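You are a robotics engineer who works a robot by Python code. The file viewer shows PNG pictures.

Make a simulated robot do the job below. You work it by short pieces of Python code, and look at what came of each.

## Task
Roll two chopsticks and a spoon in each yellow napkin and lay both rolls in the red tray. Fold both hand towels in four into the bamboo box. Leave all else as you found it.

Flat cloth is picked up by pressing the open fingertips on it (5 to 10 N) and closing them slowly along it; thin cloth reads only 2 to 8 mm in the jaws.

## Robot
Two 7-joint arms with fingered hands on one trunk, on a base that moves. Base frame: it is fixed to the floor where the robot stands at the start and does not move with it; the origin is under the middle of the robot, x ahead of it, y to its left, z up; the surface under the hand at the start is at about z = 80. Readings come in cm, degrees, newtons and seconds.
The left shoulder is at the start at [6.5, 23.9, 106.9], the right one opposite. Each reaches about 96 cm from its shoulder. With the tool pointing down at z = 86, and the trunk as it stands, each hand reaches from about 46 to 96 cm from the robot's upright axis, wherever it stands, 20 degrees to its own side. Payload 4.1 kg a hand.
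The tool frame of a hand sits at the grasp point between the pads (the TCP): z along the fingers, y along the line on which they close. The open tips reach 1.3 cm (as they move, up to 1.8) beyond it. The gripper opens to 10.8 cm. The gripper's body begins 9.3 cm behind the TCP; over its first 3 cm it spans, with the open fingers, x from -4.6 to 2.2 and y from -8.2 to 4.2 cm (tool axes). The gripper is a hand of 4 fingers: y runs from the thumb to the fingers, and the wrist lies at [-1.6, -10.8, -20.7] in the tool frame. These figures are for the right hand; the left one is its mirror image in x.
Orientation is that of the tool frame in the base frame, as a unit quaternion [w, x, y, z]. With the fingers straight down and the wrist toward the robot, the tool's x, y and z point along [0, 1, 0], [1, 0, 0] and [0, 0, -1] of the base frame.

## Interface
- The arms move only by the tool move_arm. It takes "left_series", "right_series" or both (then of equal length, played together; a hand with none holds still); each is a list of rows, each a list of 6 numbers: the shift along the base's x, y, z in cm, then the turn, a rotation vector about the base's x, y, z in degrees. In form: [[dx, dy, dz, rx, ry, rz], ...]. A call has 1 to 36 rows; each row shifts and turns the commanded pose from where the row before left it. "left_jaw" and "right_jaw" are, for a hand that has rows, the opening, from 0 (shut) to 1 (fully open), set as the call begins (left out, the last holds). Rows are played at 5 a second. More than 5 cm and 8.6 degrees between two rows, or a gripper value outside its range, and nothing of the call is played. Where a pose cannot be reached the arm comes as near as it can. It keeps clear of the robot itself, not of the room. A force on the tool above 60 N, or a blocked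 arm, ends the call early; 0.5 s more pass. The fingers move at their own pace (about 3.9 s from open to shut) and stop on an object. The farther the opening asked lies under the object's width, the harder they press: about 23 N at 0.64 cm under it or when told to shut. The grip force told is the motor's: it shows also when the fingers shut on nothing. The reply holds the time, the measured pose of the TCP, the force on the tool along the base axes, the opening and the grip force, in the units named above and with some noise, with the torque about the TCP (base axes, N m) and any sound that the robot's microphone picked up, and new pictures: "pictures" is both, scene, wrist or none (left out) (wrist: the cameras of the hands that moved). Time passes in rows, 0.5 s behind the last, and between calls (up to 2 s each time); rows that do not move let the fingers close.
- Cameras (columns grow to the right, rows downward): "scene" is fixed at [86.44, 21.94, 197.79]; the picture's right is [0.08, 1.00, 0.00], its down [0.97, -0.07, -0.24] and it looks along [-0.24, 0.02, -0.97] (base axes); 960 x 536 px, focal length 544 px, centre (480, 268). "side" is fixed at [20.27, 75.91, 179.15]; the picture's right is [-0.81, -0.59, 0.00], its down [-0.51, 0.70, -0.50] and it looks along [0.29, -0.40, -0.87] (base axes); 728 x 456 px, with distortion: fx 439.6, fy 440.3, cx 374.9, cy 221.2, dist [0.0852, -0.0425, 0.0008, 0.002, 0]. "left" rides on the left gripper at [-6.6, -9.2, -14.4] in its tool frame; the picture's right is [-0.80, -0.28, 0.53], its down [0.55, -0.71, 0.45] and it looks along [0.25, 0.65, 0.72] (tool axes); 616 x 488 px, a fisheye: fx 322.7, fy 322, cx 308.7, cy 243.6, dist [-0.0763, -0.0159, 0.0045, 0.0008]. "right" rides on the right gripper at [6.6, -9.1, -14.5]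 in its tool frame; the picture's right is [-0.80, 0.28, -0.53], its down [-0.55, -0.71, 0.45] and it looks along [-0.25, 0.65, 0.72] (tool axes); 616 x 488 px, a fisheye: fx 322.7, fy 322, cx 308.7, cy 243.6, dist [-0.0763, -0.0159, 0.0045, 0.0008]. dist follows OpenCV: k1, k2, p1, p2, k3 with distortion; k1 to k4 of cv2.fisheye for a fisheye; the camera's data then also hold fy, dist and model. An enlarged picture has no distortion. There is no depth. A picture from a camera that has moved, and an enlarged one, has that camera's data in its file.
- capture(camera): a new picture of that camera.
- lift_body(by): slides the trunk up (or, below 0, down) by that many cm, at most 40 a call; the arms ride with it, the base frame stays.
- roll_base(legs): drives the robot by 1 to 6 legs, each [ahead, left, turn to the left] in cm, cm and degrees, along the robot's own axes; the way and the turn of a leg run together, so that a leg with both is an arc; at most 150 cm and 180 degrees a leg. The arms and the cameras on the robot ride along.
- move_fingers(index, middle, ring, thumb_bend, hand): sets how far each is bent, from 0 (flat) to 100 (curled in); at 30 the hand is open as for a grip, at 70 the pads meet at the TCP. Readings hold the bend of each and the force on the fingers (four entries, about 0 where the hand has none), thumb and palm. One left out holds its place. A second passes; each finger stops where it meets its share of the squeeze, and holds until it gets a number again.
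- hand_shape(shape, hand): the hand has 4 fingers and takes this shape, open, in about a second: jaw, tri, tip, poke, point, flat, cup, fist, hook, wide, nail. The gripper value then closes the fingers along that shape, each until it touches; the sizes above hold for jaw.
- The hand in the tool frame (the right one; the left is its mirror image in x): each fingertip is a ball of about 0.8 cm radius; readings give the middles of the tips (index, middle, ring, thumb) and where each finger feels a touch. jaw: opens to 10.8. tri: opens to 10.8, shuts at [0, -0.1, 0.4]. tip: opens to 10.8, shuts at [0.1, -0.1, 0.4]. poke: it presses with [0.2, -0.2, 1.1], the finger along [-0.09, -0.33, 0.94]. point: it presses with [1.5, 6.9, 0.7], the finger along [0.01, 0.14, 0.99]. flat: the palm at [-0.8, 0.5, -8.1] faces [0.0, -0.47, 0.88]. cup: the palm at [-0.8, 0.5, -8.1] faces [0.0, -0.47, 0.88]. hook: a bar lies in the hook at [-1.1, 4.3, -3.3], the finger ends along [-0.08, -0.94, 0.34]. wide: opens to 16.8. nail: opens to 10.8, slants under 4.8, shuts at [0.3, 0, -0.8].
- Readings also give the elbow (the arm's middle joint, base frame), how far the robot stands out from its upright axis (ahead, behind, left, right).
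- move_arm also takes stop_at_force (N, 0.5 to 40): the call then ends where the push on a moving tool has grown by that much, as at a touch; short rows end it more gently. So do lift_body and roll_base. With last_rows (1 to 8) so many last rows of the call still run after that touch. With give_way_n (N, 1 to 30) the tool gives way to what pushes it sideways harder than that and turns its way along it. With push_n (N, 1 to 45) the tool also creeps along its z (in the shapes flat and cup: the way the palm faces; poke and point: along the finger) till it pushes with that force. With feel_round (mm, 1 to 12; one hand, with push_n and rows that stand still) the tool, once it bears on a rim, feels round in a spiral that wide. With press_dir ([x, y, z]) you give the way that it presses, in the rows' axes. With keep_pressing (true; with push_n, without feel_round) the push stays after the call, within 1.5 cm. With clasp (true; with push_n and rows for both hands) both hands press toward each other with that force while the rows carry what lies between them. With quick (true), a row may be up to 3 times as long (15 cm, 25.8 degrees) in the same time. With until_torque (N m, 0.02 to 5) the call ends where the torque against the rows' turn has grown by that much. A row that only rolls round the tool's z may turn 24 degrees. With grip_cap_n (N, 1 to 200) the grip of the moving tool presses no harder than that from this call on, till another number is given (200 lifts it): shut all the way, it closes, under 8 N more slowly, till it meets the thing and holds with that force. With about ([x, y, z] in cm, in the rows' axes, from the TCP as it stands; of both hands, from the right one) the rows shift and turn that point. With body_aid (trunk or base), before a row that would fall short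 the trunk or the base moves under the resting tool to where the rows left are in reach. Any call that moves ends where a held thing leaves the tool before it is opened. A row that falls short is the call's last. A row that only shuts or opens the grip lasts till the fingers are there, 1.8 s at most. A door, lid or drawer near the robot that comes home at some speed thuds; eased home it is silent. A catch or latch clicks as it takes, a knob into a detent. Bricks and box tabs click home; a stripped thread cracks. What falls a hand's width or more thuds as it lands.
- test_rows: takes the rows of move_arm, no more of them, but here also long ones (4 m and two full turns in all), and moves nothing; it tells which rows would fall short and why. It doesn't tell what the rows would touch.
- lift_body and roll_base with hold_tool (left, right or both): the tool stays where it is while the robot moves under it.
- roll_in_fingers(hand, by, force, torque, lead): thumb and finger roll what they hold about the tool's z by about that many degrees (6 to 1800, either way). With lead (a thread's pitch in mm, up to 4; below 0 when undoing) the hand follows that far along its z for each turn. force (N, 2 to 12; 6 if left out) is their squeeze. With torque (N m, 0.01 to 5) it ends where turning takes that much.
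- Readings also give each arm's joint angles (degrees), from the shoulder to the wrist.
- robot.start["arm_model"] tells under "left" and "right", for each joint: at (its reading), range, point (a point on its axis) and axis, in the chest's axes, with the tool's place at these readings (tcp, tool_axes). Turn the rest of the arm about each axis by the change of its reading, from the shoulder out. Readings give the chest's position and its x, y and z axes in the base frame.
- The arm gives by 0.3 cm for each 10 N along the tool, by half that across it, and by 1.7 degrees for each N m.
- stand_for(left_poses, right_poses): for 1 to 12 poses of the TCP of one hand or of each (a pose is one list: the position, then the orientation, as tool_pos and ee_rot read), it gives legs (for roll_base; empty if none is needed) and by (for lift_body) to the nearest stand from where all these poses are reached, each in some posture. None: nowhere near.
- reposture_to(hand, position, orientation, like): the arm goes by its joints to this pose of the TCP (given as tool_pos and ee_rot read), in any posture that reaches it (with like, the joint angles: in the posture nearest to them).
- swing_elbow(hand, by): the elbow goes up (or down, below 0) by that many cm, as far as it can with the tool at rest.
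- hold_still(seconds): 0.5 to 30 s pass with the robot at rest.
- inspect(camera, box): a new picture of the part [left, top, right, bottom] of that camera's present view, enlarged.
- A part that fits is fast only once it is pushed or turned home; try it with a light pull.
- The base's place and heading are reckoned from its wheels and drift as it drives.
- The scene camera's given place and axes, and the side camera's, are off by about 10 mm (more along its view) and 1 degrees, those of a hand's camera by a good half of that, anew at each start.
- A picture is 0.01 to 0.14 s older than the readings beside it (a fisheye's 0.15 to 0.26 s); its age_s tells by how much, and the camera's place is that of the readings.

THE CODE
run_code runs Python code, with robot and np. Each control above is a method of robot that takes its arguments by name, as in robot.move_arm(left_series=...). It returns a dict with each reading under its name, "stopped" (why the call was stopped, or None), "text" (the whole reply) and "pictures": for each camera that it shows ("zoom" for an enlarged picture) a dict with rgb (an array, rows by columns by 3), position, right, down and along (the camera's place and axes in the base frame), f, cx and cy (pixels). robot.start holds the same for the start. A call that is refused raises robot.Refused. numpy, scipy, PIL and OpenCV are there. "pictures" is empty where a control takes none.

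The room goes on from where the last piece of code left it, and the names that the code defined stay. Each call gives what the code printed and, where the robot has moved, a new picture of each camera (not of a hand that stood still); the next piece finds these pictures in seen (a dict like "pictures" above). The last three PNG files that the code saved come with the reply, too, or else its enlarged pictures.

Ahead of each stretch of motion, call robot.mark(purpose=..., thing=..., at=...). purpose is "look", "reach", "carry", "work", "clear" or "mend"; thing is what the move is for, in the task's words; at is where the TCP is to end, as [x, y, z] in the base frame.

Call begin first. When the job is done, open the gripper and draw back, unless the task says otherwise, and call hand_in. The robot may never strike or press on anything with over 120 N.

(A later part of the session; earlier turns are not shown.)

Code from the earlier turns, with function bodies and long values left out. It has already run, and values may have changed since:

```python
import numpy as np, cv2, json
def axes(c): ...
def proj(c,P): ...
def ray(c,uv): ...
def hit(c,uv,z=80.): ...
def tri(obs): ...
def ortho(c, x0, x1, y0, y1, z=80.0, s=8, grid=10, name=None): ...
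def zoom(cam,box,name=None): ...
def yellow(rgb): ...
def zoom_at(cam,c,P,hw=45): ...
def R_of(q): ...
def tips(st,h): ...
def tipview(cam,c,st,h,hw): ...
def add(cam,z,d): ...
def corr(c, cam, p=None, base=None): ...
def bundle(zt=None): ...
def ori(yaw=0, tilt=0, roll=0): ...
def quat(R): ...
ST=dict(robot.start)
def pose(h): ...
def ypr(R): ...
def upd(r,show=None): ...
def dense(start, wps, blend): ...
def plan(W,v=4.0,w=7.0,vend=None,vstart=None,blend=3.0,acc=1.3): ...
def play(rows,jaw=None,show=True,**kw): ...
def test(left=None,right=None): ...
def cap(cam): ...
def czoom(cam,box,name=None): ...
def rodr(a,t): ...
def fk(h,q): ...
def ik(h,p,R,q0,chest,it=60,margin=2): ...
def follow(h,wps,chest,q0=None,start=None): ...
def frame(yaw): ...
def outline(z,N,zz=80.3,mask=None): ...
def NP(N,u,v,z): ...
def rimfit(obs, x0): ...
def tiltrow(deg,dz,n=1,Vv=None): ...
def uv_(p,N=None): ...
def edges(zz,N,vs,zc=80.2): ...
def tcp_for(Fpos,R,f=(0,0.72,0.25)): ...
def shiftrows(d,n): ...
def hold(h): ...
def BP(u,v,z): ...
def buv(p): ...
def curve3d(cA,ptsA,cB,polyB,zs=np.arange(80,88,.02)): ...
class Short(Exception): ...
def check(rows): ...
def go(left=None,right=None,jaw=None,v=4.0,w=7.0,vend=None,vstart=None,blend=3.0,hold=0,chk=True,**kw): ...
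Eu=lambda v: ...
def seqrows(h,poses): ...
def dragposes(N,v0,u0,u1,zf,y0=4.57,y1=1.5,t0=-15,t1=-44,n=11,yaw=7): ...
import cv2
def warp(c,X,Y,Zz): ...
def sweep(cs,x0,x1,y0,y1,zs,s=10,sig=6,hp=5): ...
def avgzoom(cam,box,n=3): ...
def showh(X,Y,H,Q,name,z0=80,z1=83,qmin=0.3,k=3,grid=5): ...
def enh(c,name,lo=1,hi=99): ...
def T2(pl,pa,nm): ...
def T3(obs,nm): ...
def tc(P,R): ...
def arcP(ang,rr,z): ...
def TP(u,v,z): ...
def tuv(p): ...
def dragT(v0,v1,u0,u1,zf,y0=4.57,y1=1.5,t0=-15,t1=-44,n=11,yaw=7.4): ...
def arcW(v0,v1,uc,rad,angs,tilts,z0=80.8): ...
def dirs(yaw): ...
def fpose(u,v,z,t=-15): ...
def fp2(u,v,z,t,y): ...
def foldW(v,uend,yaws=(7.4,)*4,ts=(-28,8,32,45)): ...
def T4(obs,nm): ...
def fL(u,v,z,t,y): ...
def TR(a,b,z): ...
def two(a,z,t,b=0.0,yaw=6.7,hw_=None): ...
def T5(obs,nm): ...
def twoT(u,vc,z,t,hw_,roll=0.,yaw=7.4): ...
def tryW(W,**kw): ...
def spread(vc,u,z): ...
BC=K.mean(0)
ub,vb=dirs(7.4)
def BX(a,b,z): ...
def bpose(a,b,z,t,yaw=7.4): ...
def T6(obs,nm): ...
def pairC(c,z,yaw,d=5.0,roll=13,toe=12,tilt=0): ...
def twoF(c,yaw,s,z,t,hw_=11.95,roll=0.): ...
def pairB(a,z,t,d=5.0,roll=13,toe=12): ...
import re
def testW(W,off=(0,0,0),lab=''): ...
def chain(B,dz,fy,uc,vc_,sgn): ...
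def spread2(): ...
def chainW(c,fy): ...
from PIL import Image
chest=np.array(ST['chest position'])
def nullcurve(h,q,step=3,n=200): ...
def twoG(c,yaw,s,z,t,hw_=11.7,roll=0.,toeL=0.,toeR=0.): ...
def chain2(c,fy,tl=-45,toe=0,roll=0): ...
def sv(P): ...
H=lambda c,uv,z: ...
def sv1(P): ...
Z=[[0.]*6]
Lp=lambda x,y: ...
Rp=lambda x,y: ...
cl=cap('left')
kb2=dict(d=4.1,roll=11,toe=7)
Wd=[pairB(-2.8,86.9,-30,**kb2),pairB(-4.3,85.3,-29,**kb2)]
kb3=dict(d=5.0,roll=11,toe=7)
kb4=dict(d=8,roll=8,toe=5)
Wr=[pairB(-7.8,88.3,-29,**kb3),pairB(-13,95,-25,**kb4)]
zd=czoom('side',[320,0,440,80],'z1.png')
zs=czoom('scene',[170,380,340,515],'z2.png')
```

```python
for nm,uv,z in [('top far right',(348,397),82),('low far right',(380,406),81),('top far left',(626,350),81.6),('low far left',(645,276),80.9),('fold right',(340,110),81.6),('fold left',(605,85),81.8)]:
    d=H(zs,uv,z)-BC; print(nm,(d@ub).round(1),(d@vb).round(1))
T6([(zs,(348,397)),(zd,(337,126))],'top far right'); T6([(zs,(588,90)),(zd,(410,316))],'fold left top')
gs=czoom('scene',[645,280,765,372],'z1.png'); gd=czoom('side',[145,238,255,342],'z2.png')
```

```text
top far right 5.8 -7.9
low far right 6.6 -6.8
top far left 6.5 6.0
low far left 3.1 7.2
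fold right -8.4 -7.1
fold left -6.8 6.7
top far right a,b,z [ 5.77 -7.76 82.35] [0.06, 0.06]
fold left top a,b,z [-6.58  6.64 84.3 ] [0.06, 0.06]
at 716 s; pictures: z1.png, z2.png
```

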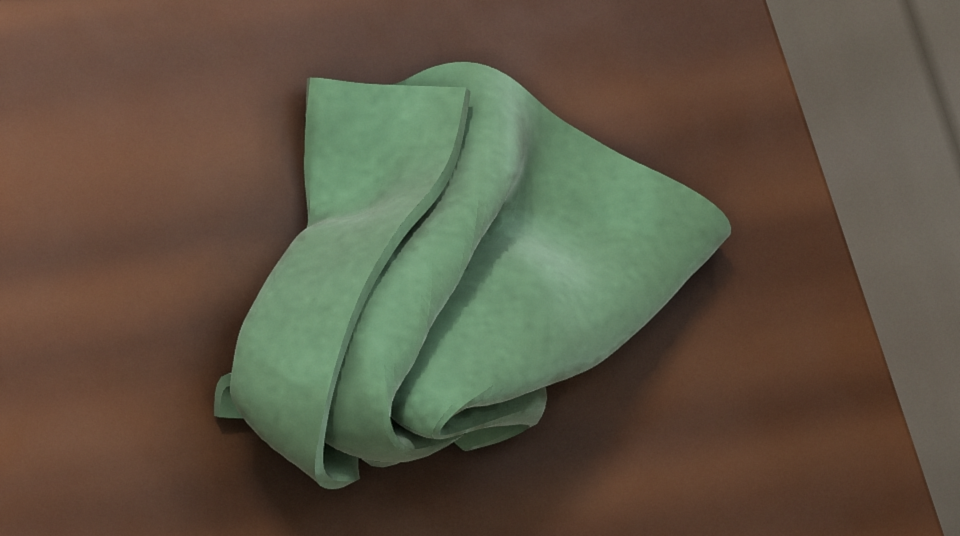

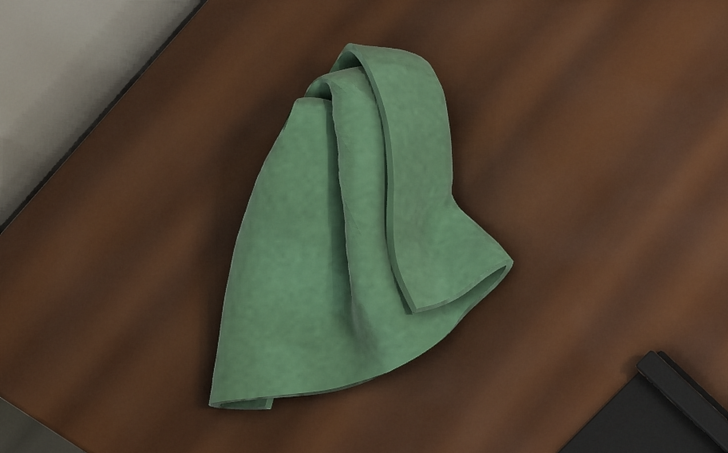

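```python
E=T3([(gs,(467,88)),(gd,(414,309))],'E')
Fo=T3([(gs,(308,79)),(gd,(513,261))],'fold apex')
T3([(gs,(307,227)),(gd,(452,196))],'band kink')
T3([(gs,(730,230)),(gd,(209,404))],'left tip')
gsa=avgzoom('scene',[660,285,730,335],4); gda=avgzoom('side',[195,275,245,325],4)
Image.fromarray(np.clip(gsa['rgb']*1.3,0,255).astype(np.uint8)).save('z1.png'); Image.fromarray(np.clip(gda['rgb']*1.5,0,255).astype(np.uint8)).save('z2.png')
print(ST['stands out'],ST['robot x, y, heading'],ST['left_joint angles'])
for by in (5,12,20):
    ch=chest+np.array([0,by+12.94,0])
    for yaw in (10,-10,-30):
        print('base y',by,'yaw',yaw)
        follow('left',[(np.array([62,by+45,97.]),ori(yaw/2,-35,0)),(np.array([69.5,69.5,83.]),ori(yaw,-45,0))],ch)
```

```text
E [68.92 71.15 83.52] [0.08, 0.08]
fold apex [67.75 66.15 81.36] [0.02, 0.02]
band kink [73.24 65.39 80.98] [0.05, 0.05]
left tip [74.67 80.71 81.62] [0.09, 0.09]
[78.0, 29.0, 34.0, 60.0] [6.65, -12.94, -0.3] [88.7, 26.1, -113.6, 99.7, 17.5, -74.3, 139.6]
base y 5 yaw 10
   left [62. 50. 97.] [  5. -35.   0.] err 0.0 [  80.   91. -139.  120.  -42.  -61.  155.] elbow [ 28.  64. 134.]
   left [69.5 69.5 83. ] [ 10. -45.   0.] err 2.3 [  7.  67. -38.  64. -84. -28. 170.] elbow [ 18.  61. 106.]
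base y 5 yaw -10
   left [62. 50. 97.] [ -5. -35.  -0.] err 0.0 [  79.   94. -136.  113.  -57.  -49.  163.] elbow [ 26.  64. 135.]
   left [69.5 69.5 83. ] [-10. -45.   0.] err 9.9 [  8.  75. -47.  67. -84. -28. 170.] elbow [ 17.  64. 112.]
base y 5 yaw -30
   left [62. 50. 97.] [-15. -35.  -0.] err 0.0 [ 17.  97. -59. 107. -76. -26. 170.] elbow [ 19.  67. 129.]
   left [69.5 69.5 83. ] [-30. -45.   0.] err 12.9 [ 16.  79. -58.  69. -91. -30. 170.] elbow [ 24.  65. 119.]
base y 12 yaw 10
   left [62. 57. 97.] [  5. -35.   0.] err 0.0 [  80.   91. -139.  120.  -42.  -61.  155.] elbow [ 28.  71. 134.]
   left [69.5 69.5 83. ] [ 10. -45.   0.] err 0.0 [ 27.  74. -80.  74. -63. -49. 170.] elbow [ 26.  71. 115.]
base y 12 yaw -10
   left [62. 57. 97.] [ -5. -35.  -0.] err 0.0 [  79.   94. -136.  113.  -57.  -49.  163.] elbow [ 26.  71. 135.]
   left [69.5 69.5 83. ] [-10. -45.   0.] err 6.4 [ 12.  74. -53.  73. -84. -32. 170.] elbow [ 19.  71. 111.]
base y 12 yaw -30
   left [62. 57. 97.] [-15. -35.  -0.] err 0.0 [ 17.  97. -59. 107. -76. -26. 170.] elbow [ 19.  74. 129.]
   left [69.5 69.5 83. ] [-30. -45.   0.] err 11.1 [ 22.  80. -69.  75. -88. -35. 170.] elbow [ 21.  72. 116.]
base y 20 yaw 10
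   left [62. 65. 97.] [  5. -35.   0.] err 0.0 [  80.   91. -139.  120.  -42.  -61.  155.] elbow [ 28.  79. 134.]
   left [69.5 69.5 83. ] [ 10. -45.   0.] err 0.0 [  54.   69. -123.   86.  -43.  -70.  170.] elbow [ 36.  75. 120.]
base y 20 yaw -10
   left [62. 65. 97.] [ -5. -35.  -0.] err 0.0 [  79.   94. -136.  113.  -57.  -49.  163.] elbow [ 26.  79. 135.]
   left [69.5 69.5 83. ] [-10. -45.   0.] err 3.0 [ 15.  72. -58.  78. -85. -35. 170.] elbow [ 20.  78. 110.]
base y 20 yaw -30
   left [62. 65. 97.] [-15. -35.  -0.] err 0.0 [ 17.  97. -59. 107. -76. -26. 170.] elbow [ 19.  82. 129.]
   left [69.5 69.5 83. ] [-30. -45.   0.] err 8.1 [ 21.  77. -65.  79. -92. -33. 170.] elbow [ 26.  79. 119.]
at 716 s; pictures: z1.png, z2.png
```

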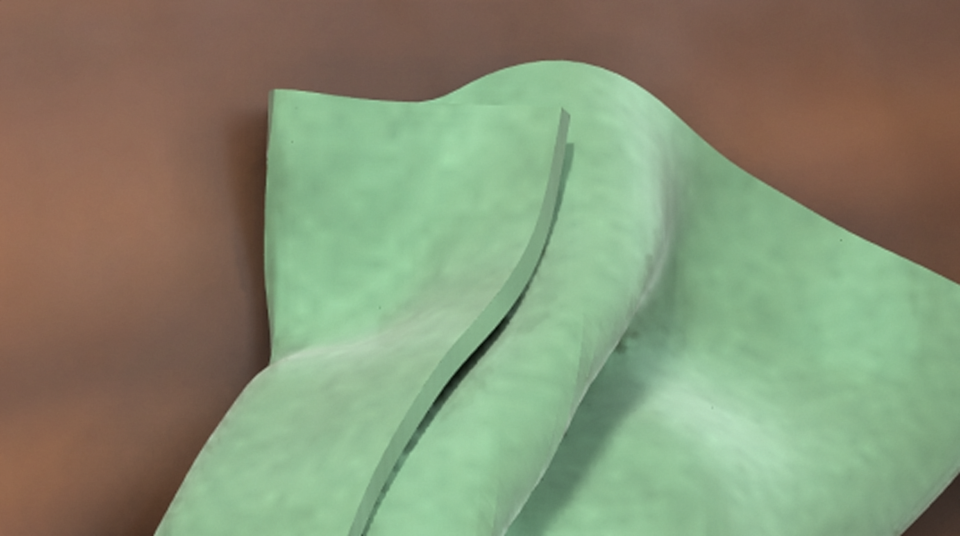

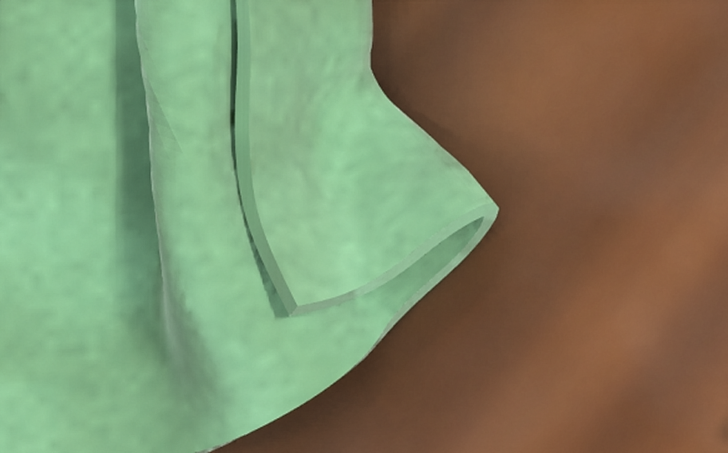

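```python
def fams(h,p,R,ch,n=60,seed=0):
    rng=np.random.default_rng(seed); rg=np.array(robot.start['arm_model'][h]['range']); S=[]
    for i in range(n):
        q0=rg[:,0]+(rg[:,1]-rg[:,0])*rng.random(7)
        q1,e,el=ik(h,p,R,q0,ch,it=100)
        if e<.1: S.append((q1.round(0),el.round(0),np.minimum(q1-rg[:,0],rg[:,1]-q1).min().round(0)))
    S.sort(key=lambda t:t[1][2]); return S
for by in (12,):
  for yaw in (0,-20):
    ch=chest+np.array([0,by+12.94,0])
    S=fams('left',np.array([69.5,69.5,83.]),ori(yaw,-45,0),ch)
    print('by',by,'yaw',yaw)
    for s_ in S[::2]: print('  ',s_[0].tolist(),s_[1].tolist(),s_[2])
S=fams('left',*pose('left'),chest)
print('now')
for s_ in S[::2]: print('  ',s_[0].tolist(),s_[1].tolist(),s_[2])
```

```text
by 12 yaw 0
   [8.0, 17.0, 40.0, 67.0, -87.0, 36.0, 95.0] [22.0, 48.0, 90.0] 40.0
   [3.0, 24.0, 23.0, 67.0, -68.0, 24.0, 91.0] [19.0, 52.0, 92.0] 47.0
   [-1.0, 28.0, 16.0, 90.0, 63.0, -18.0, -30.0] [16.0, 55.0, 93.0] 51.0
   [-0.0, 31.0, 11.0, 69.0, -46.0, 16.0, 79.0] [17.0, 56.0, 93.0] 54.0
   [-0.0, 31.0, 9.0, 70.0, -43.0, 14.0, 77.0] [17.0, 56.0, 93.0] 54.0
   [44.0, 2.0, 95.0, 88.0, 40.0, -78.0, -82.0] [41.0, 37.0, 98.0] 25.0
   [-2.0, 53.0, -3.0, 83.0, 158.0, -0.0, -99.0] [16.0, 66.0, 103.0] 6.0
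   [57.0, 10.0, 137.0, 74.0, -158.0, 87.0, 61.0] [47.0, 39.0, 104.0] 6.0
   [-1.0, 55.0, -6.0, 74.0, -162.0, -8.0, -136.0] [17.0, 67.0, 104.0] 2.0
   [-1.0, 58.0, -15.0, 89.0, 122.0, 12.0, -57.0] [16.0, 68.0, 105.0] 42.0
   [4.0, 62.0, -25.0, 68.0, -123.0, -20.0, -164.0] [19.0, 69.0, 107.0] 8.0
   [5.0, 64.0, -28.0, 68.0, -119.0, -21.0, -166.0] [19.0, 69.0, 108.0] 6.0
   [2.0, 64.0, -26.0, 90.0, 117.0, 20.0, -45.0] [18.0, 69.0, 108.0] 47.0
   [69.0, 25.0, 144.0, 79.0, 1.0, -92.0, -120.0] [50.0, 47.0, 115.0] 3.0
   [54.0, 72.0, -126.0, 68.0, -64.0, -61.0, -167.0] [34.0, 68.0, 120.0] 5.0
   [57.0, 70.0, -133.0, 68.0, -60.0, -64.0, -165.0] [35.0, 68.0, 121.0] 7.0
   [65.0, 68.0, -134.0, 88.0, 132.0, 70.0, -5.0] [39.0, 66.0, 123.0] 13.0
by 12 yaw -20
   [18.0, 22.0, 55.0, 49.0, -95.0, 67.0, 85.0] [28.0, 52.0, 94.0] 45.0
   [9.0, 32.0, 24.0, 50.0, -63.0, 51.0, 82.0] [23.0, 57.0, 95.0] 48.0
   [31.0, 14.0, 75.0, 73.0, 57.0, -84.0, -77.0] [35.0, 46.0, 95.0] 31.0
   [7.0, 36.0, 15.0, 51.0, -51.0, 47.0, 79.0] [22.0, 58.0, 96.0] 49.0
   [4.0, 37.0, 22.0, 74.0, 106.0, -43.0, -70.0] [20.0, 60.0, 97.0] 58.0
   [3.0, 42.0, 16.0, 73.0, 114.0, -38.0, -73.0] [19.0, 62.0, 98.0] 50.0
   [47.0, 18.0, 125.0, 58.0, -161.0, 96.0, 65.0] [42.0, 46.0, 101.0] 3.0
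   [58.0, 26.0, 127.0, 63.0, 6.0, -100.0, -109.0] [47.0, 50.0, 109.0] 15.0
   [14.0, 67.0, -35.0, 58.0, -162.0, -36.0, -122.0] [23.0, 70.0, 111.0] 2.0
   [21.0, 70.0, -51.0, 55.0, -146.0, -40.0, -130.0] [25.0, 70.0, 113.0] 18.0
   [22.0, 70.0, -54.0, 54.0, -143.0, -41.0, -131.0] [26.0, 70.0, 113.0] 21.0
   [19.0, 71.0, -63.0, 74.0, 67.0, 39.0, 16.0] [24.0, 70.0, 113.0] 70.0
   [20.0, 72.0, -65.0, 74.0, 68.0, 40.0, 15.0] [24.0, 70.0, 113.0] 70.0
   [63.0, 33.0, 141.0, 59.0, -10.0, -98.0, -119.0] [47.0, 53.0, 113.0] 6.0
   [51.0, 69.0, -120.0, 49.0, -95.0, -63.0, -142.0] [34.0, 68.0, 118.0] 27.0
   [57.0, 65.0, -139.0, 49.0, -82.0, -69.0, -142.0] [37.0, 66.0, 119.0] 8.0
now
   [29.0, -12.0, -28.0, 87.0, -33.0, -67.0, 52.0] [34.0, -0.0, 94.0] 11.0
   [32.0, -3.0, -18.0, 98.0, 161.0, 73.0, -140.0] [37.0, 6.0, 95.0] 3.0
   [33.0, -2.0, -19.0, 98.0, 162.0, 73.0, -139.0] [37.0, 6.0, 95.0] 2.0
   [33.0, -1.0, -20.0, 98.0, 162.0, 73.0, -138.0] [37.0, 6.0, 95.0] 2.0
   [40.0, 8.0, -50.0, 91.0, -17.0, -77.0, 76.0] [41.0, 11.0, 98.0] 31.0
   [45.0, 14.0, -58.0, 92.0, -12.0, -79.0, 85.0] [44.0, 13.0, 101.0] 36.0
   [77.0, 27.0, -80.0, 92.0, -162.0, 77.0, -75.0] [54.0, 16.0, 121.0] 2.0
   [79.0, 27.0, -82.0, 91.0, -161.0, 76.0, -73.0] [54.0, 15.0, 122.0] 3.0
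   [81.0, 27.0, -85.0, 91.0, -160.0, 76.0, -71.0] [54.0, 15.0, 123.0] 4.0
   [89.0, 26.0, -115.0, 99.0, 18.0, -73.0, 140.0] [54.0, 13.0, 127.0] 32.0
   [89.0, 25.0, -96.0, 90.0, -154.0, 72.0, -61.0] [54.0, 12.0, 128.0] 10.0
   [92.0, 25.0, -119.0, 99.0, 19.0, -71.0, 144.0] [54.0, 12.0, 129.0] 28.0
   [121.0, -2.0, -144.0, 85.0, -132.0, 46.0, -16.0] [48.0, -9.0, 140.0] 3.0
at 716 s; pictures: none, as the robot has not moved
```

```python
def tL(W,off,lab,h='left'):
    t=robot.test_rows(**{h+'_series':seqrows(h,[(np.array(p,float)+off,R) for p,R in W])})['text']
    L=[l for l in t.split('\n') if 'short' in l]
    print(lab,'OK' if not L else re.sub(r' hand would fall short| degrees;.*','',L[0])); return not L
for by in (5,12,18):
  for yaw in (10,0,-15,-30):
    off=np.array([0,-(by+12.94),0])
    u_,v_=dirs(yaw)
    Pg=np.array([69.5,69.5,83.])
    W=[((68,by+25,99),ori(0,-30,0)),(Pg-u_*9+[0,-2,7],ori(yaw,-42,0)),(Pg-u_*4+[0,0,.5],ori(yaw,-45,0)),(Pg,ori(yaw,-45,0)),(Pg+[-3,-5,20],ori(yaw,-45,0)),((64,by+25,120),ori(10,-50,0))]
    tL(W,off,f'by{by} yaw{yaw}')
```

```text
by5 yaw10 OK
by5 yaw0 OK
by5 yaw-15 OK
by5 yaw-30 left: row 6 (row 6: joint 4 at its end (1 is at the shoulder); short by 5.9 cm and 6.0
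by12 yaw10 OK
by12 yaw0 OK
by12 yaw-15 OK
by12 yaw-30 left: row 6 (row 6: joint 4 at its end (1 is at the shoulder); short by 5.4 cm and 7.0
by18 yaw10 OK
by18 yaw0 OK
by18 yaw-15 OK
by18 yaw-30 OK
at 716 s; pictures: scene, side
```

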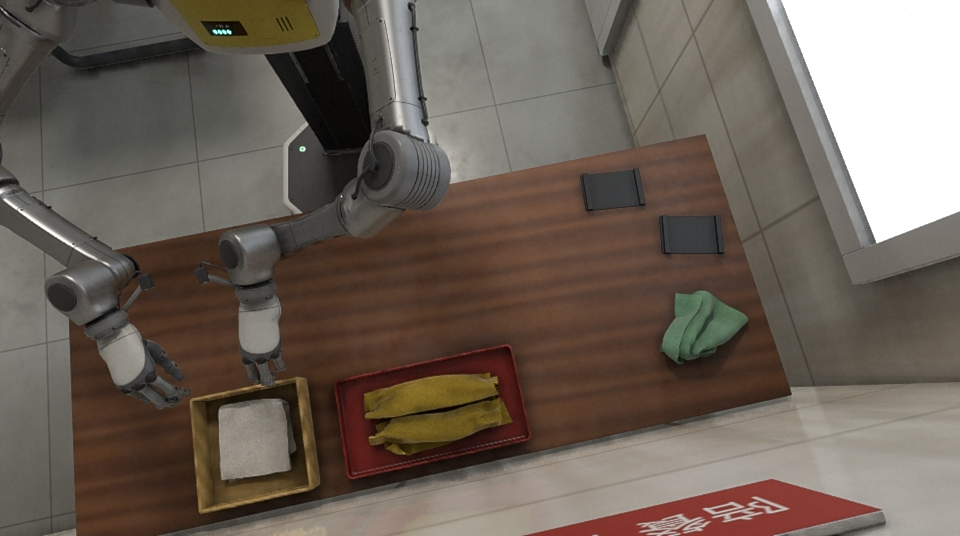

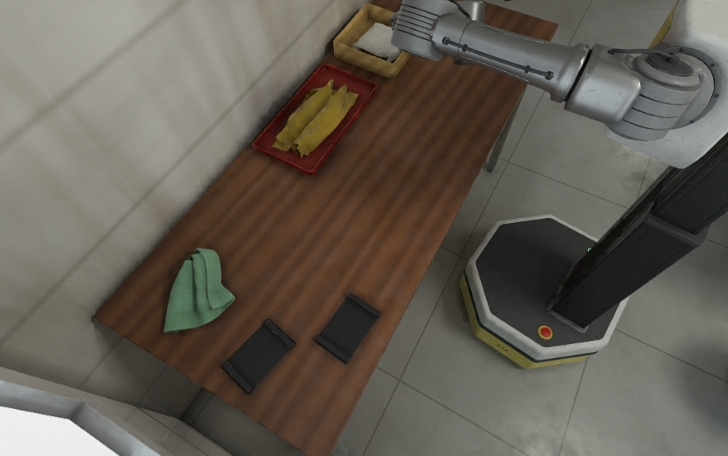

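```python
robot.mark(purpose='reach',thing='green hand towel (free corner)',at=[69.5,69.5,83.])
r=upd(robot.roll_base(legs=[[0,20,0]]),['left','right'])
print(ST['robot x, y, heading'],r['stopped'],ST['chest position'])
chest=np.array(ST['chest position'])
# height map of the corner region from the two fixed cameras
print(curve3d(gsa,[(565,110),(500,104),(430,101),(350,97),(275,91)],gda,[(295,314),(355,295),(420,252),(470,215),(497,207)]).round(2))
print(curve3d(gsa,[(440,98),(480,78),(520,64),(560,61),(610,72),(660,103),(720,152),(800,200)],gda,[(497,212),(470,255),(420,300),(370,352),(320,392),(270,423),(210,452)]).round(2))
print(curve3d(gsa,[(565,110),(555,180),(530,260),(490,315),(440,370),(400,440),(360,520)],gda,[(295,314),(268,265),(248,210),(240,140),(240,60),(243,0)]).round(2))
```

```text
t 718.6 left [77.82, 2.21, 95.51] ypr [  2.5 -24.8  -8. ] F [0.7, -0.8, 1.6] w 2.41 g 0.1 ff [0.0, 0.0, 0.1, 0.0, 0.1, 0.0]
t 718.6 right [79.86, -13.74, 95.53] ypr [ 12.7 -24.9   8.1] F [-1.6, -0.5, 0.4] w 2.32 g 0.1 ff [0.1, 0.0, 0.0, 0.0, 0.0, 0.0]
[6.79, 7.17, -0.2] None [7.43, 6.81, 125.94]
[[68.88 71.22 83.26  0.68]
 [68.55 70.23 82.58  0.15]
 [68.32 68.99 82.2   0.29]
 [68.07 67.5  81.94  0.36]
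 [67.74 66.19 81.44  0.35]]
[[68.01 69.87 80.56  0.4 ]
 [67.76 70.52 81.12  0.11]
 [67.61 71.19 81.58  0.55]
 [67.64 71.92 81.78  0.32]
 [67.94 72.91 81.74  0.44]
 [68.59 74.   81.3   0.26]
 [69.61 75.25 80.82 19.88]
 [70.77 76.54 81.16 96.22]]
[[68.87 71.22 83.24  3.84]
 [70.22 70.9  82.96  0.29]
 [71.72 70.32 82.48  0.15]
 [73.16 67.91 85.98  0.17]
 [74.21 66.53 86.58  0.86]
 [75.3  66.29 84.64  3.44]
 [76.59 66.09 82.46  2.5 ]]
at 719 s; pictures: scene, right, left, side
```

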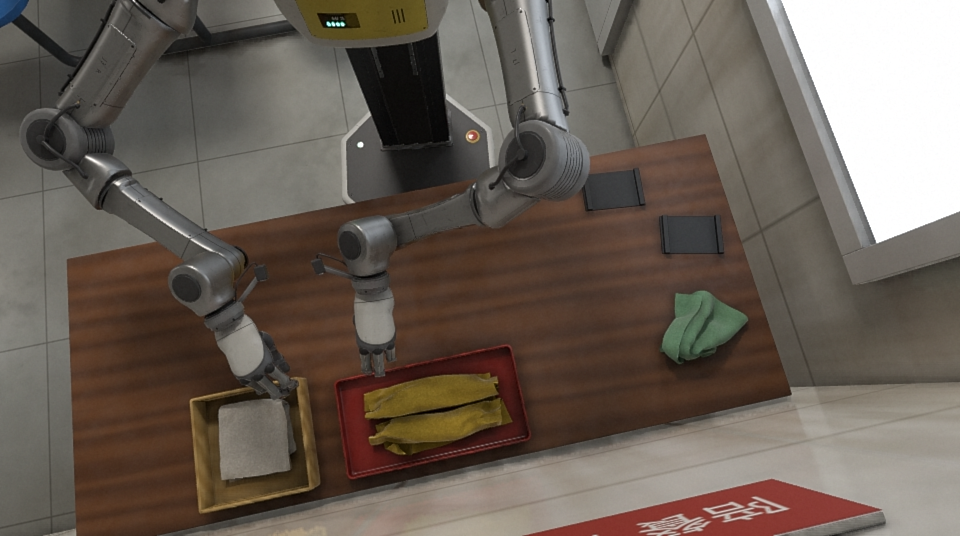

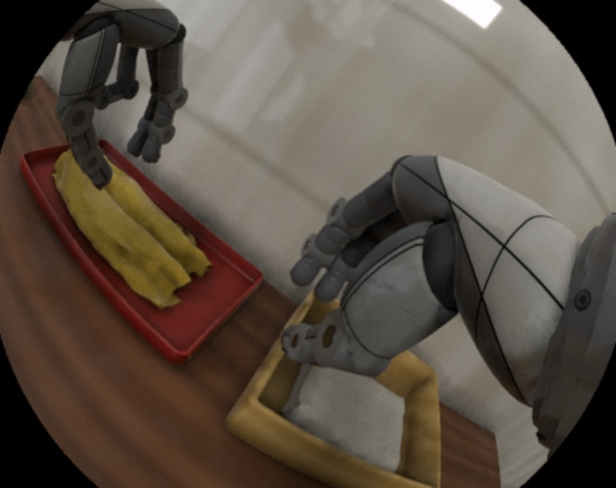

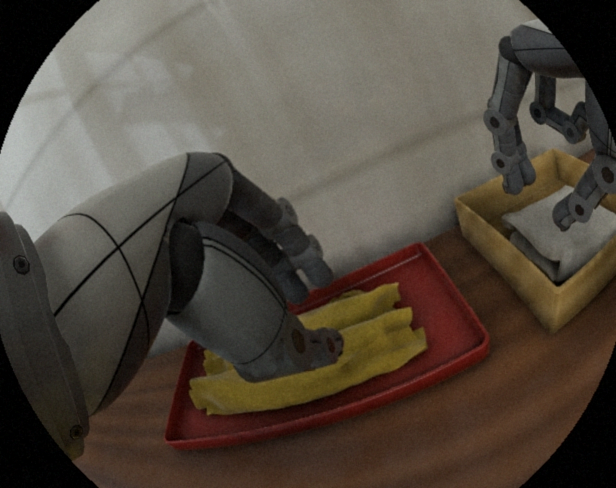

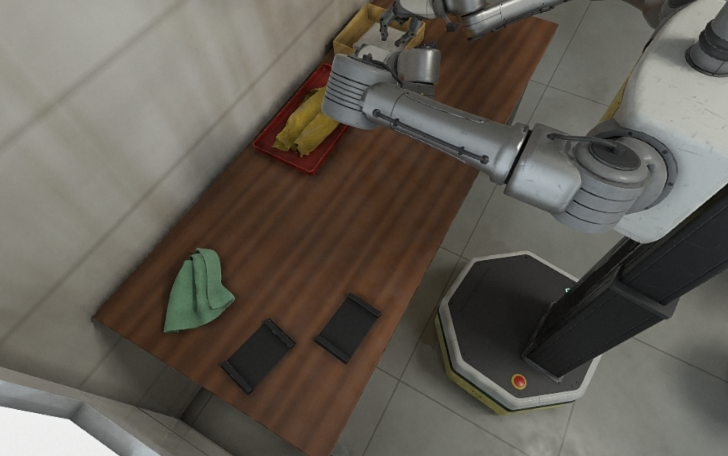

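```python
gy=-14; ug,vg=dirs(gy); Rg=ori(gy,-42,0)
fT=np.array([0.2,-2.75,0.35])
Eg=np.array([68.42,69.45,81.45])   # thumb centre at the flap's edge
Pth=Eg-ug*3.5+[0,0,0.6]
Ph=Pth-Rg.apply(fT); print(Ph)
Wl=[(np.array([70,35,99.]),ori(-3,-32,-3)),(Ph-ug*3+[0,-3,7],ori(gy,-40,0)),(Ph,Rg)]
robot.mark(purpose='reach',thing='green hand towel (free corner)',at=[float(x) for x in Ph])
r=go(left=Wl,jaw=0.35,v=4,w=6,vend=0.7,hold=1)
print(ST['left_joint angles'],ST['left_elbow']); print(np.round(tips(ST,'left'),2))
```

```text
[66.81943198 70.00969133 84.1521201 ]
t 725.7 left [66.8, 70.01, 84.19] ypr [-14. -42.   0.] F [-0.4, -2.9, 1.2] w 3.57 g 0.0 ff [0.0, 0.0, 0.0, 0.0, 0.0, 0.1]
[-1.3, 53.7, -11.8, 64.0, -3.9, 27.9, 60.8] [16.3, 61.4, 102.7]
[[68.98 68.87 85.83]
 [69.1  70.68 85.64]
 [62.72 73.67 87.89]
 [65.   70.33 82.2 ]]
at 726 s; pictures: scene, left, side
```

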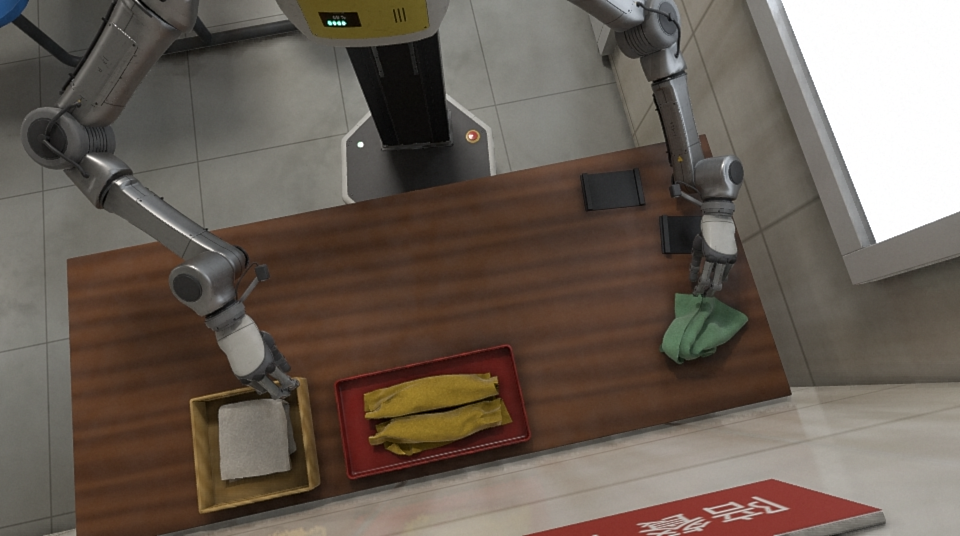

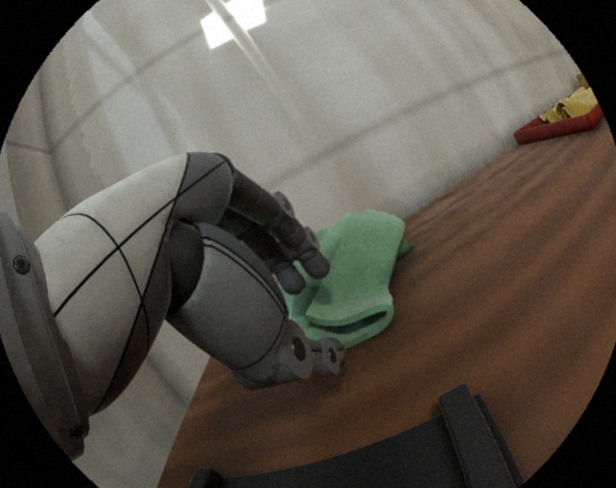

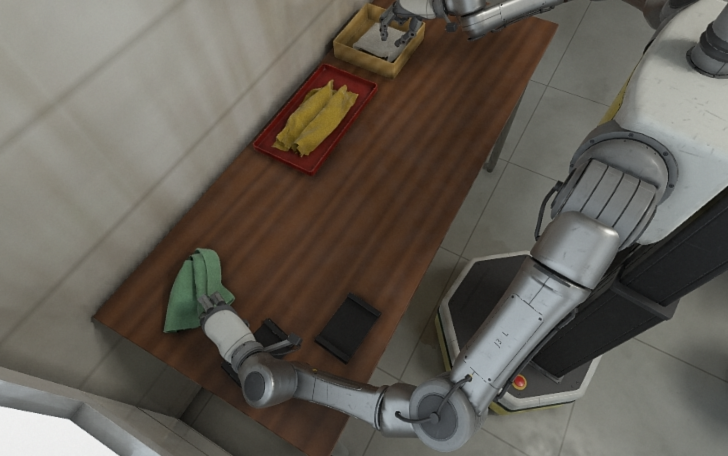

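```python
zl=avgzoom('left',[280,260,410,390],4)
Image.fromarray(np.clip(zl['rgb']*1.5,0,255).astype(np.uint8)).save('z1.png')
im=np.clip(zl['rgb']*1.5,0,255).astype(np.uint8).copy()
pts=[[68.88,71.22,83.26],[68.55,70.23,82.58],[68.32,68.99,82.2],[68.07,67.5,81.94],[67.74,66.19,81.44],[68.01,69.87,80.56],[67.76,70.52,81.12],[67.61,71.19,81.58]]+list(tips(ST,'left'))
for p in proj(zl,np.array(pts)): cv2.circle(im,(int(p[0]),int(p[1])),4,(255,0,0),1)
Image.fromarray(im).save('z2.png')
gs2=czoom('scene',[660,265,740,325],'z3.png')
```

```text
at 726 s; pictures: z1.png, z2.png, z3.png
```

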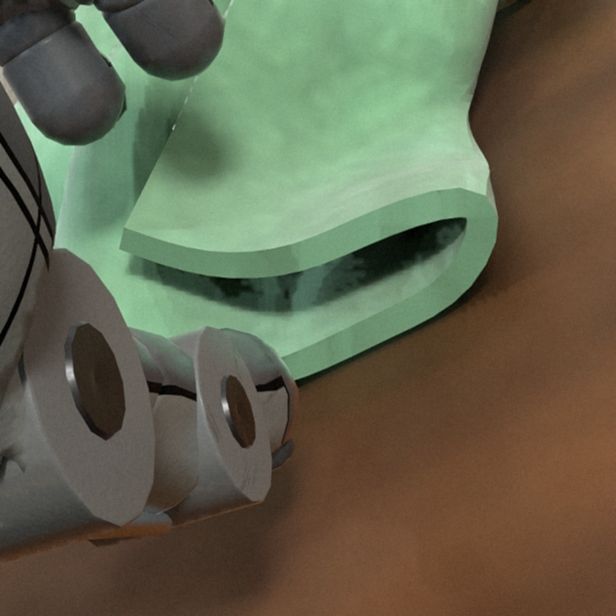

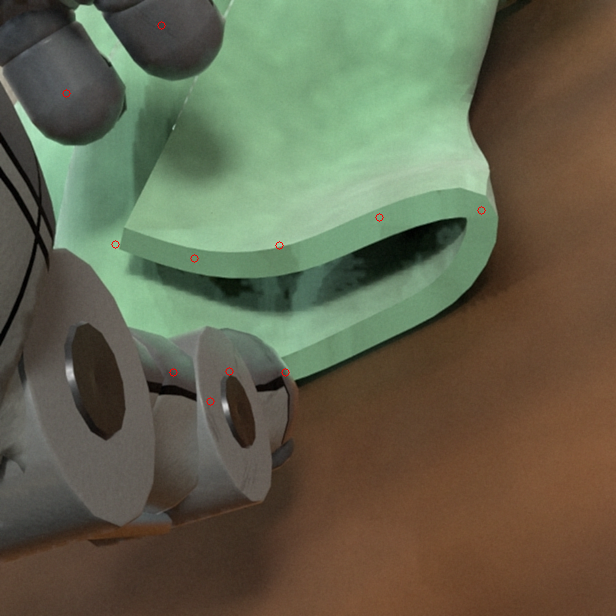

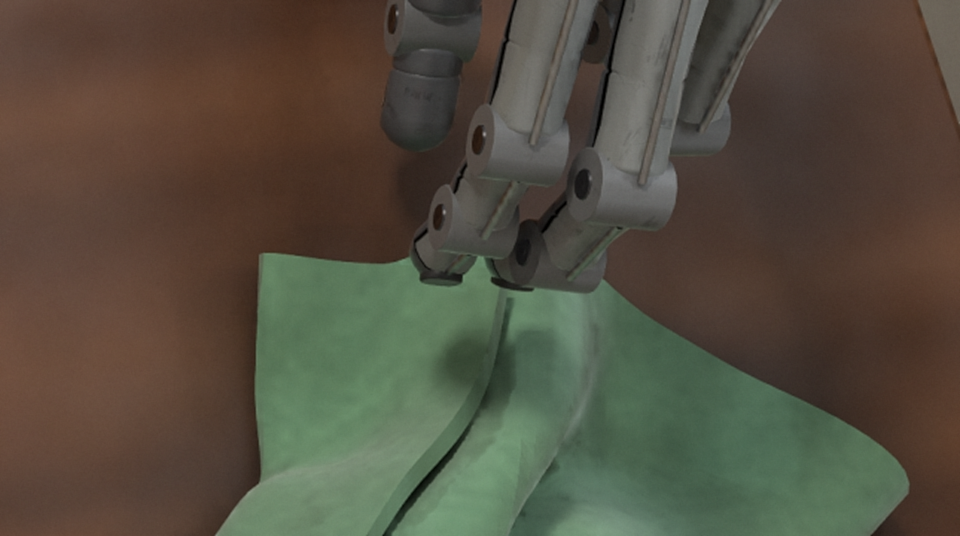

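```python
def thumb_to(P,R=None,h='left',via=None,**kw):
    p,R0_=pose(h); f=R0_.inv().apply(np.array(tips(ST,h)[3])-p); R=R0_ if R is None else R
    W=[(np.array(x)-R.apply(f),R) for x in (via or [])+[P]]
    return go(**{h:W},**kw)
Eg=np.array([68.42,69.45,81.33])
r=thumb_to(Eg+ug*0.0,via=[Eg-ug*1.8],v=0.6,w=2,vstart=0.6,vend=0.3,blend=0.5,hold=1)
print(np.round(tips(ST,'left'),2))
zl=avgzoom('left',[280,260,410,390],2)
Image.fromarray(np.clip(zl['rgb']*1.5,0,255).astype(np.uint8)).save('z1.png')
gs2=czoom('scene',[660,265,740,325],'z3.png')
```

```text
t 727.4 left [70.28, 69.21, 83.25] ypr [-14. -42.   0.] F [-0.9, -2.6, 2.5] w 3.57 g 0.0 ff [0.0, 0.0, 0.0, 0.1, 0.1, 0.0]
[[72.46 68.07 84.89]
 [72.58 69.88 84.7 ]
 [66.2  72.87 86.95]
 [68.48 69.53 81.26]]
at 727 s; pictures: scene, left, side, z1.png, z3.png
```

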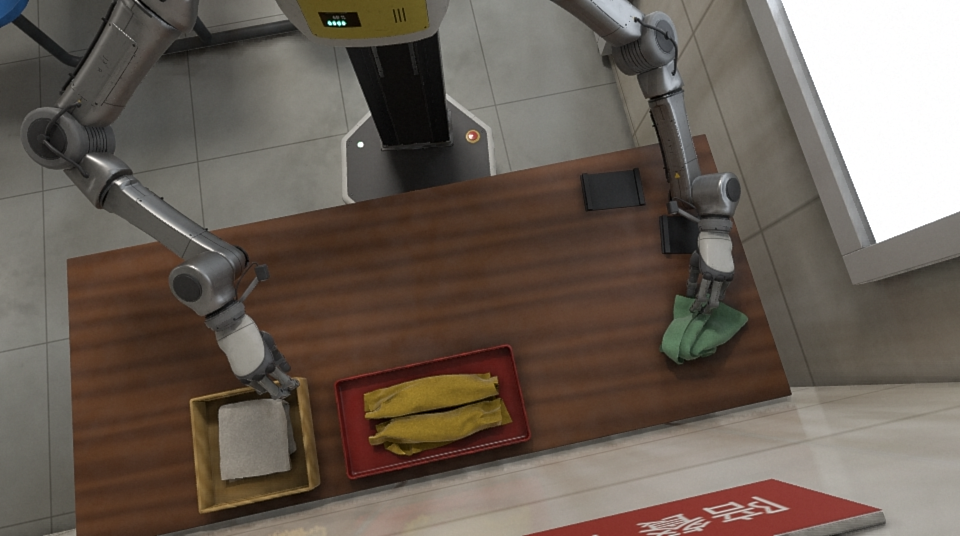

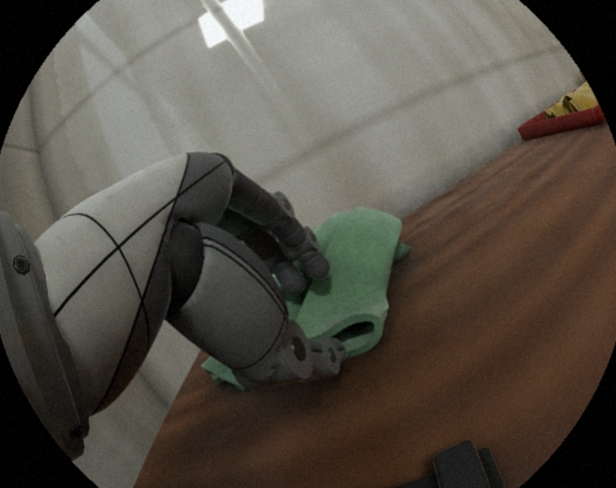

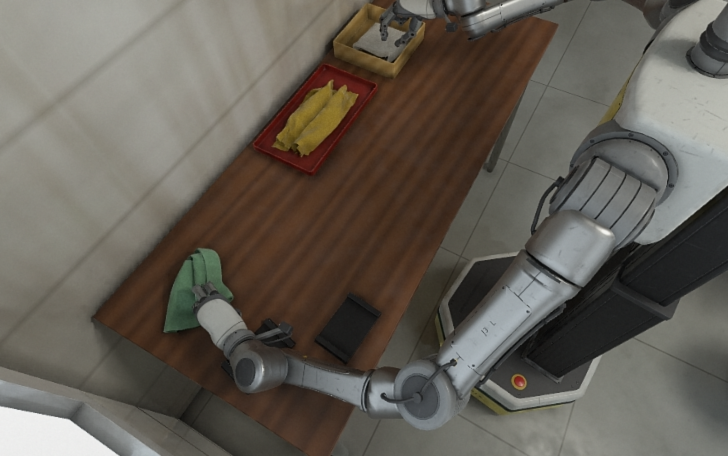

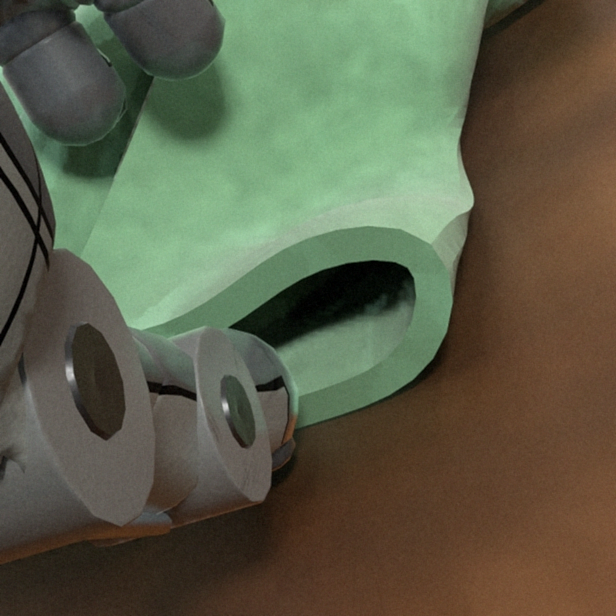

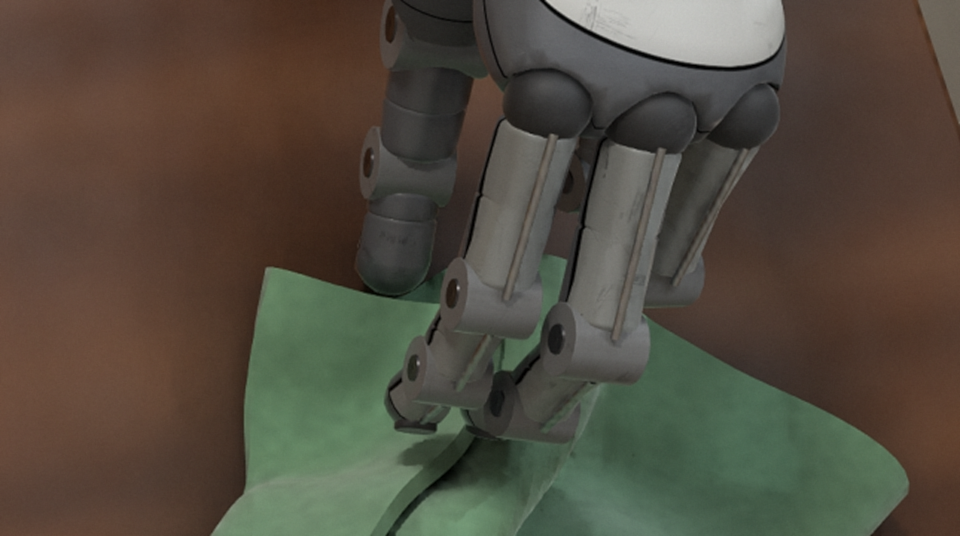

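```python
top=curve3d(gs2,[(267,268),(300,274),(330,285),(360,294),(400,299),(436,303)],zl,[(100,335),(140,328),(200,305),(260,265),(320,236),(370,227),(410,235),(440,262),(452,300)])
print(top.round(2))
# edge plane: intersect wrist rays with the vertical plane through the flap's edge
A_=top[0,:3]; B_=top[-1,:3]; n_=np.cross(B_-A_,[0,0,1]); n_/=np.linalg.norm(n_)
def onpl(c,uv,P0,n_):
    d=ray(c,uv)[0]; o=c['position']; return o+d*((P0-o)@n_)/(d@n_)
for nm,L in [('under',[(230,325),(270,300),(320,270),(370,260),(405,268)]),('low top',[(300,395),(350,380),(390,352),(414,310)]),('low bot',[(300,427),(350,412),(410,380)])]:
    print(nm,[onpl(zl,p,A_,n_).round(2).tolist() for p in L])
print([H(zl,p,80.0).round(2).tolist() for p in [(300,427),(350,412),(410,380)]])
gd2=czoom('side',[185,265,245,325],'z2.png')
```

```text
[[6.806e+01 6.626e+01 8.128e+01 6.000e-02]
 [6.842e+01 6.667e+01 8.224e+01 4.500e-01]
 [6.876e+01 6.731e+01 8.234e+01 4.800e-01]
 [6.902e+01 6.802e+01 8.226e+01 2.800e-01]
 [6.920e+01 6.902e+01 8.214e+01 9.100e-01]
 [6.937e+01 6.987e+01 8.214e+01 9.700e-01]]
under [[69.02, 68.91, 81.77], [68.78, 68.26, 81.91], [68.51, 67.5, 82.06], [68.29, 66.9, 81.96], [68.17, 66.58, 81.72]]
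low top [[68.9, 68.59, 80.55], [68.65, 67.91, 80.54], [68.42, 67.28, 80.74], [68.23, 66.75, 81.17]]
low bot [[68.99, 68.82, 80.13], [68.74, 68.13, 80.13], [68.41, 67.24, 80.3]]
[[69.22, 68.87, 80.0], [68.96, 68.16, 80.0], [68.96, 67.29, 80.0]]
at 727 s; pictures: z2.png
```

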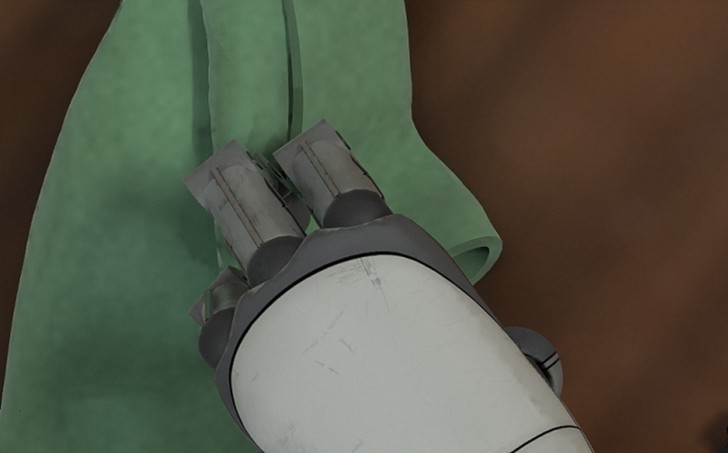

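```python
T0=np.array(tips(ST,'left')[3])
robot.mark(purpose='work',thing='green hand towel (lift the corner flap)',at=[float(x) for x in pose('left')[0]+ug*.8+[0,0,1]])
r=thumb_to(T0+ug*0.9+[0,0.0,1.1],via=[T0+ug*0.3+[0,0,0.45]],v=0.3,w=2,vstart=0.3,vend=0.3,blend=0.2,hold=1)
print(np.round(tips(ST,'left'),2))
zl=avgzoom('left',[280,260,410,390],2)
Image.fromarray(np.clip(zl['rgb']*1.5,0,255).astype(np.uint8)).save('z1.png')
gs2=czoom('scene',[660,265,740,325],'z3.png')
```

```text
t 728.8 left [71.19, 68.96, 84.43] ypr [-14. -42.   0.] F [-0.8, -3.9, 2.6] w 3.57 g 0.1 ff [0.0, 0.0, 0.0, 0.0, 0.1, 0.0]
[[73.37 67.82 86.07]
 [73.49 69.63 85.88]
 [67.11 72.62 88.13]
 [69.39 69.28 82.44]]
at 729 s; pictures: scene, left, side, z1.png, z3.png
```

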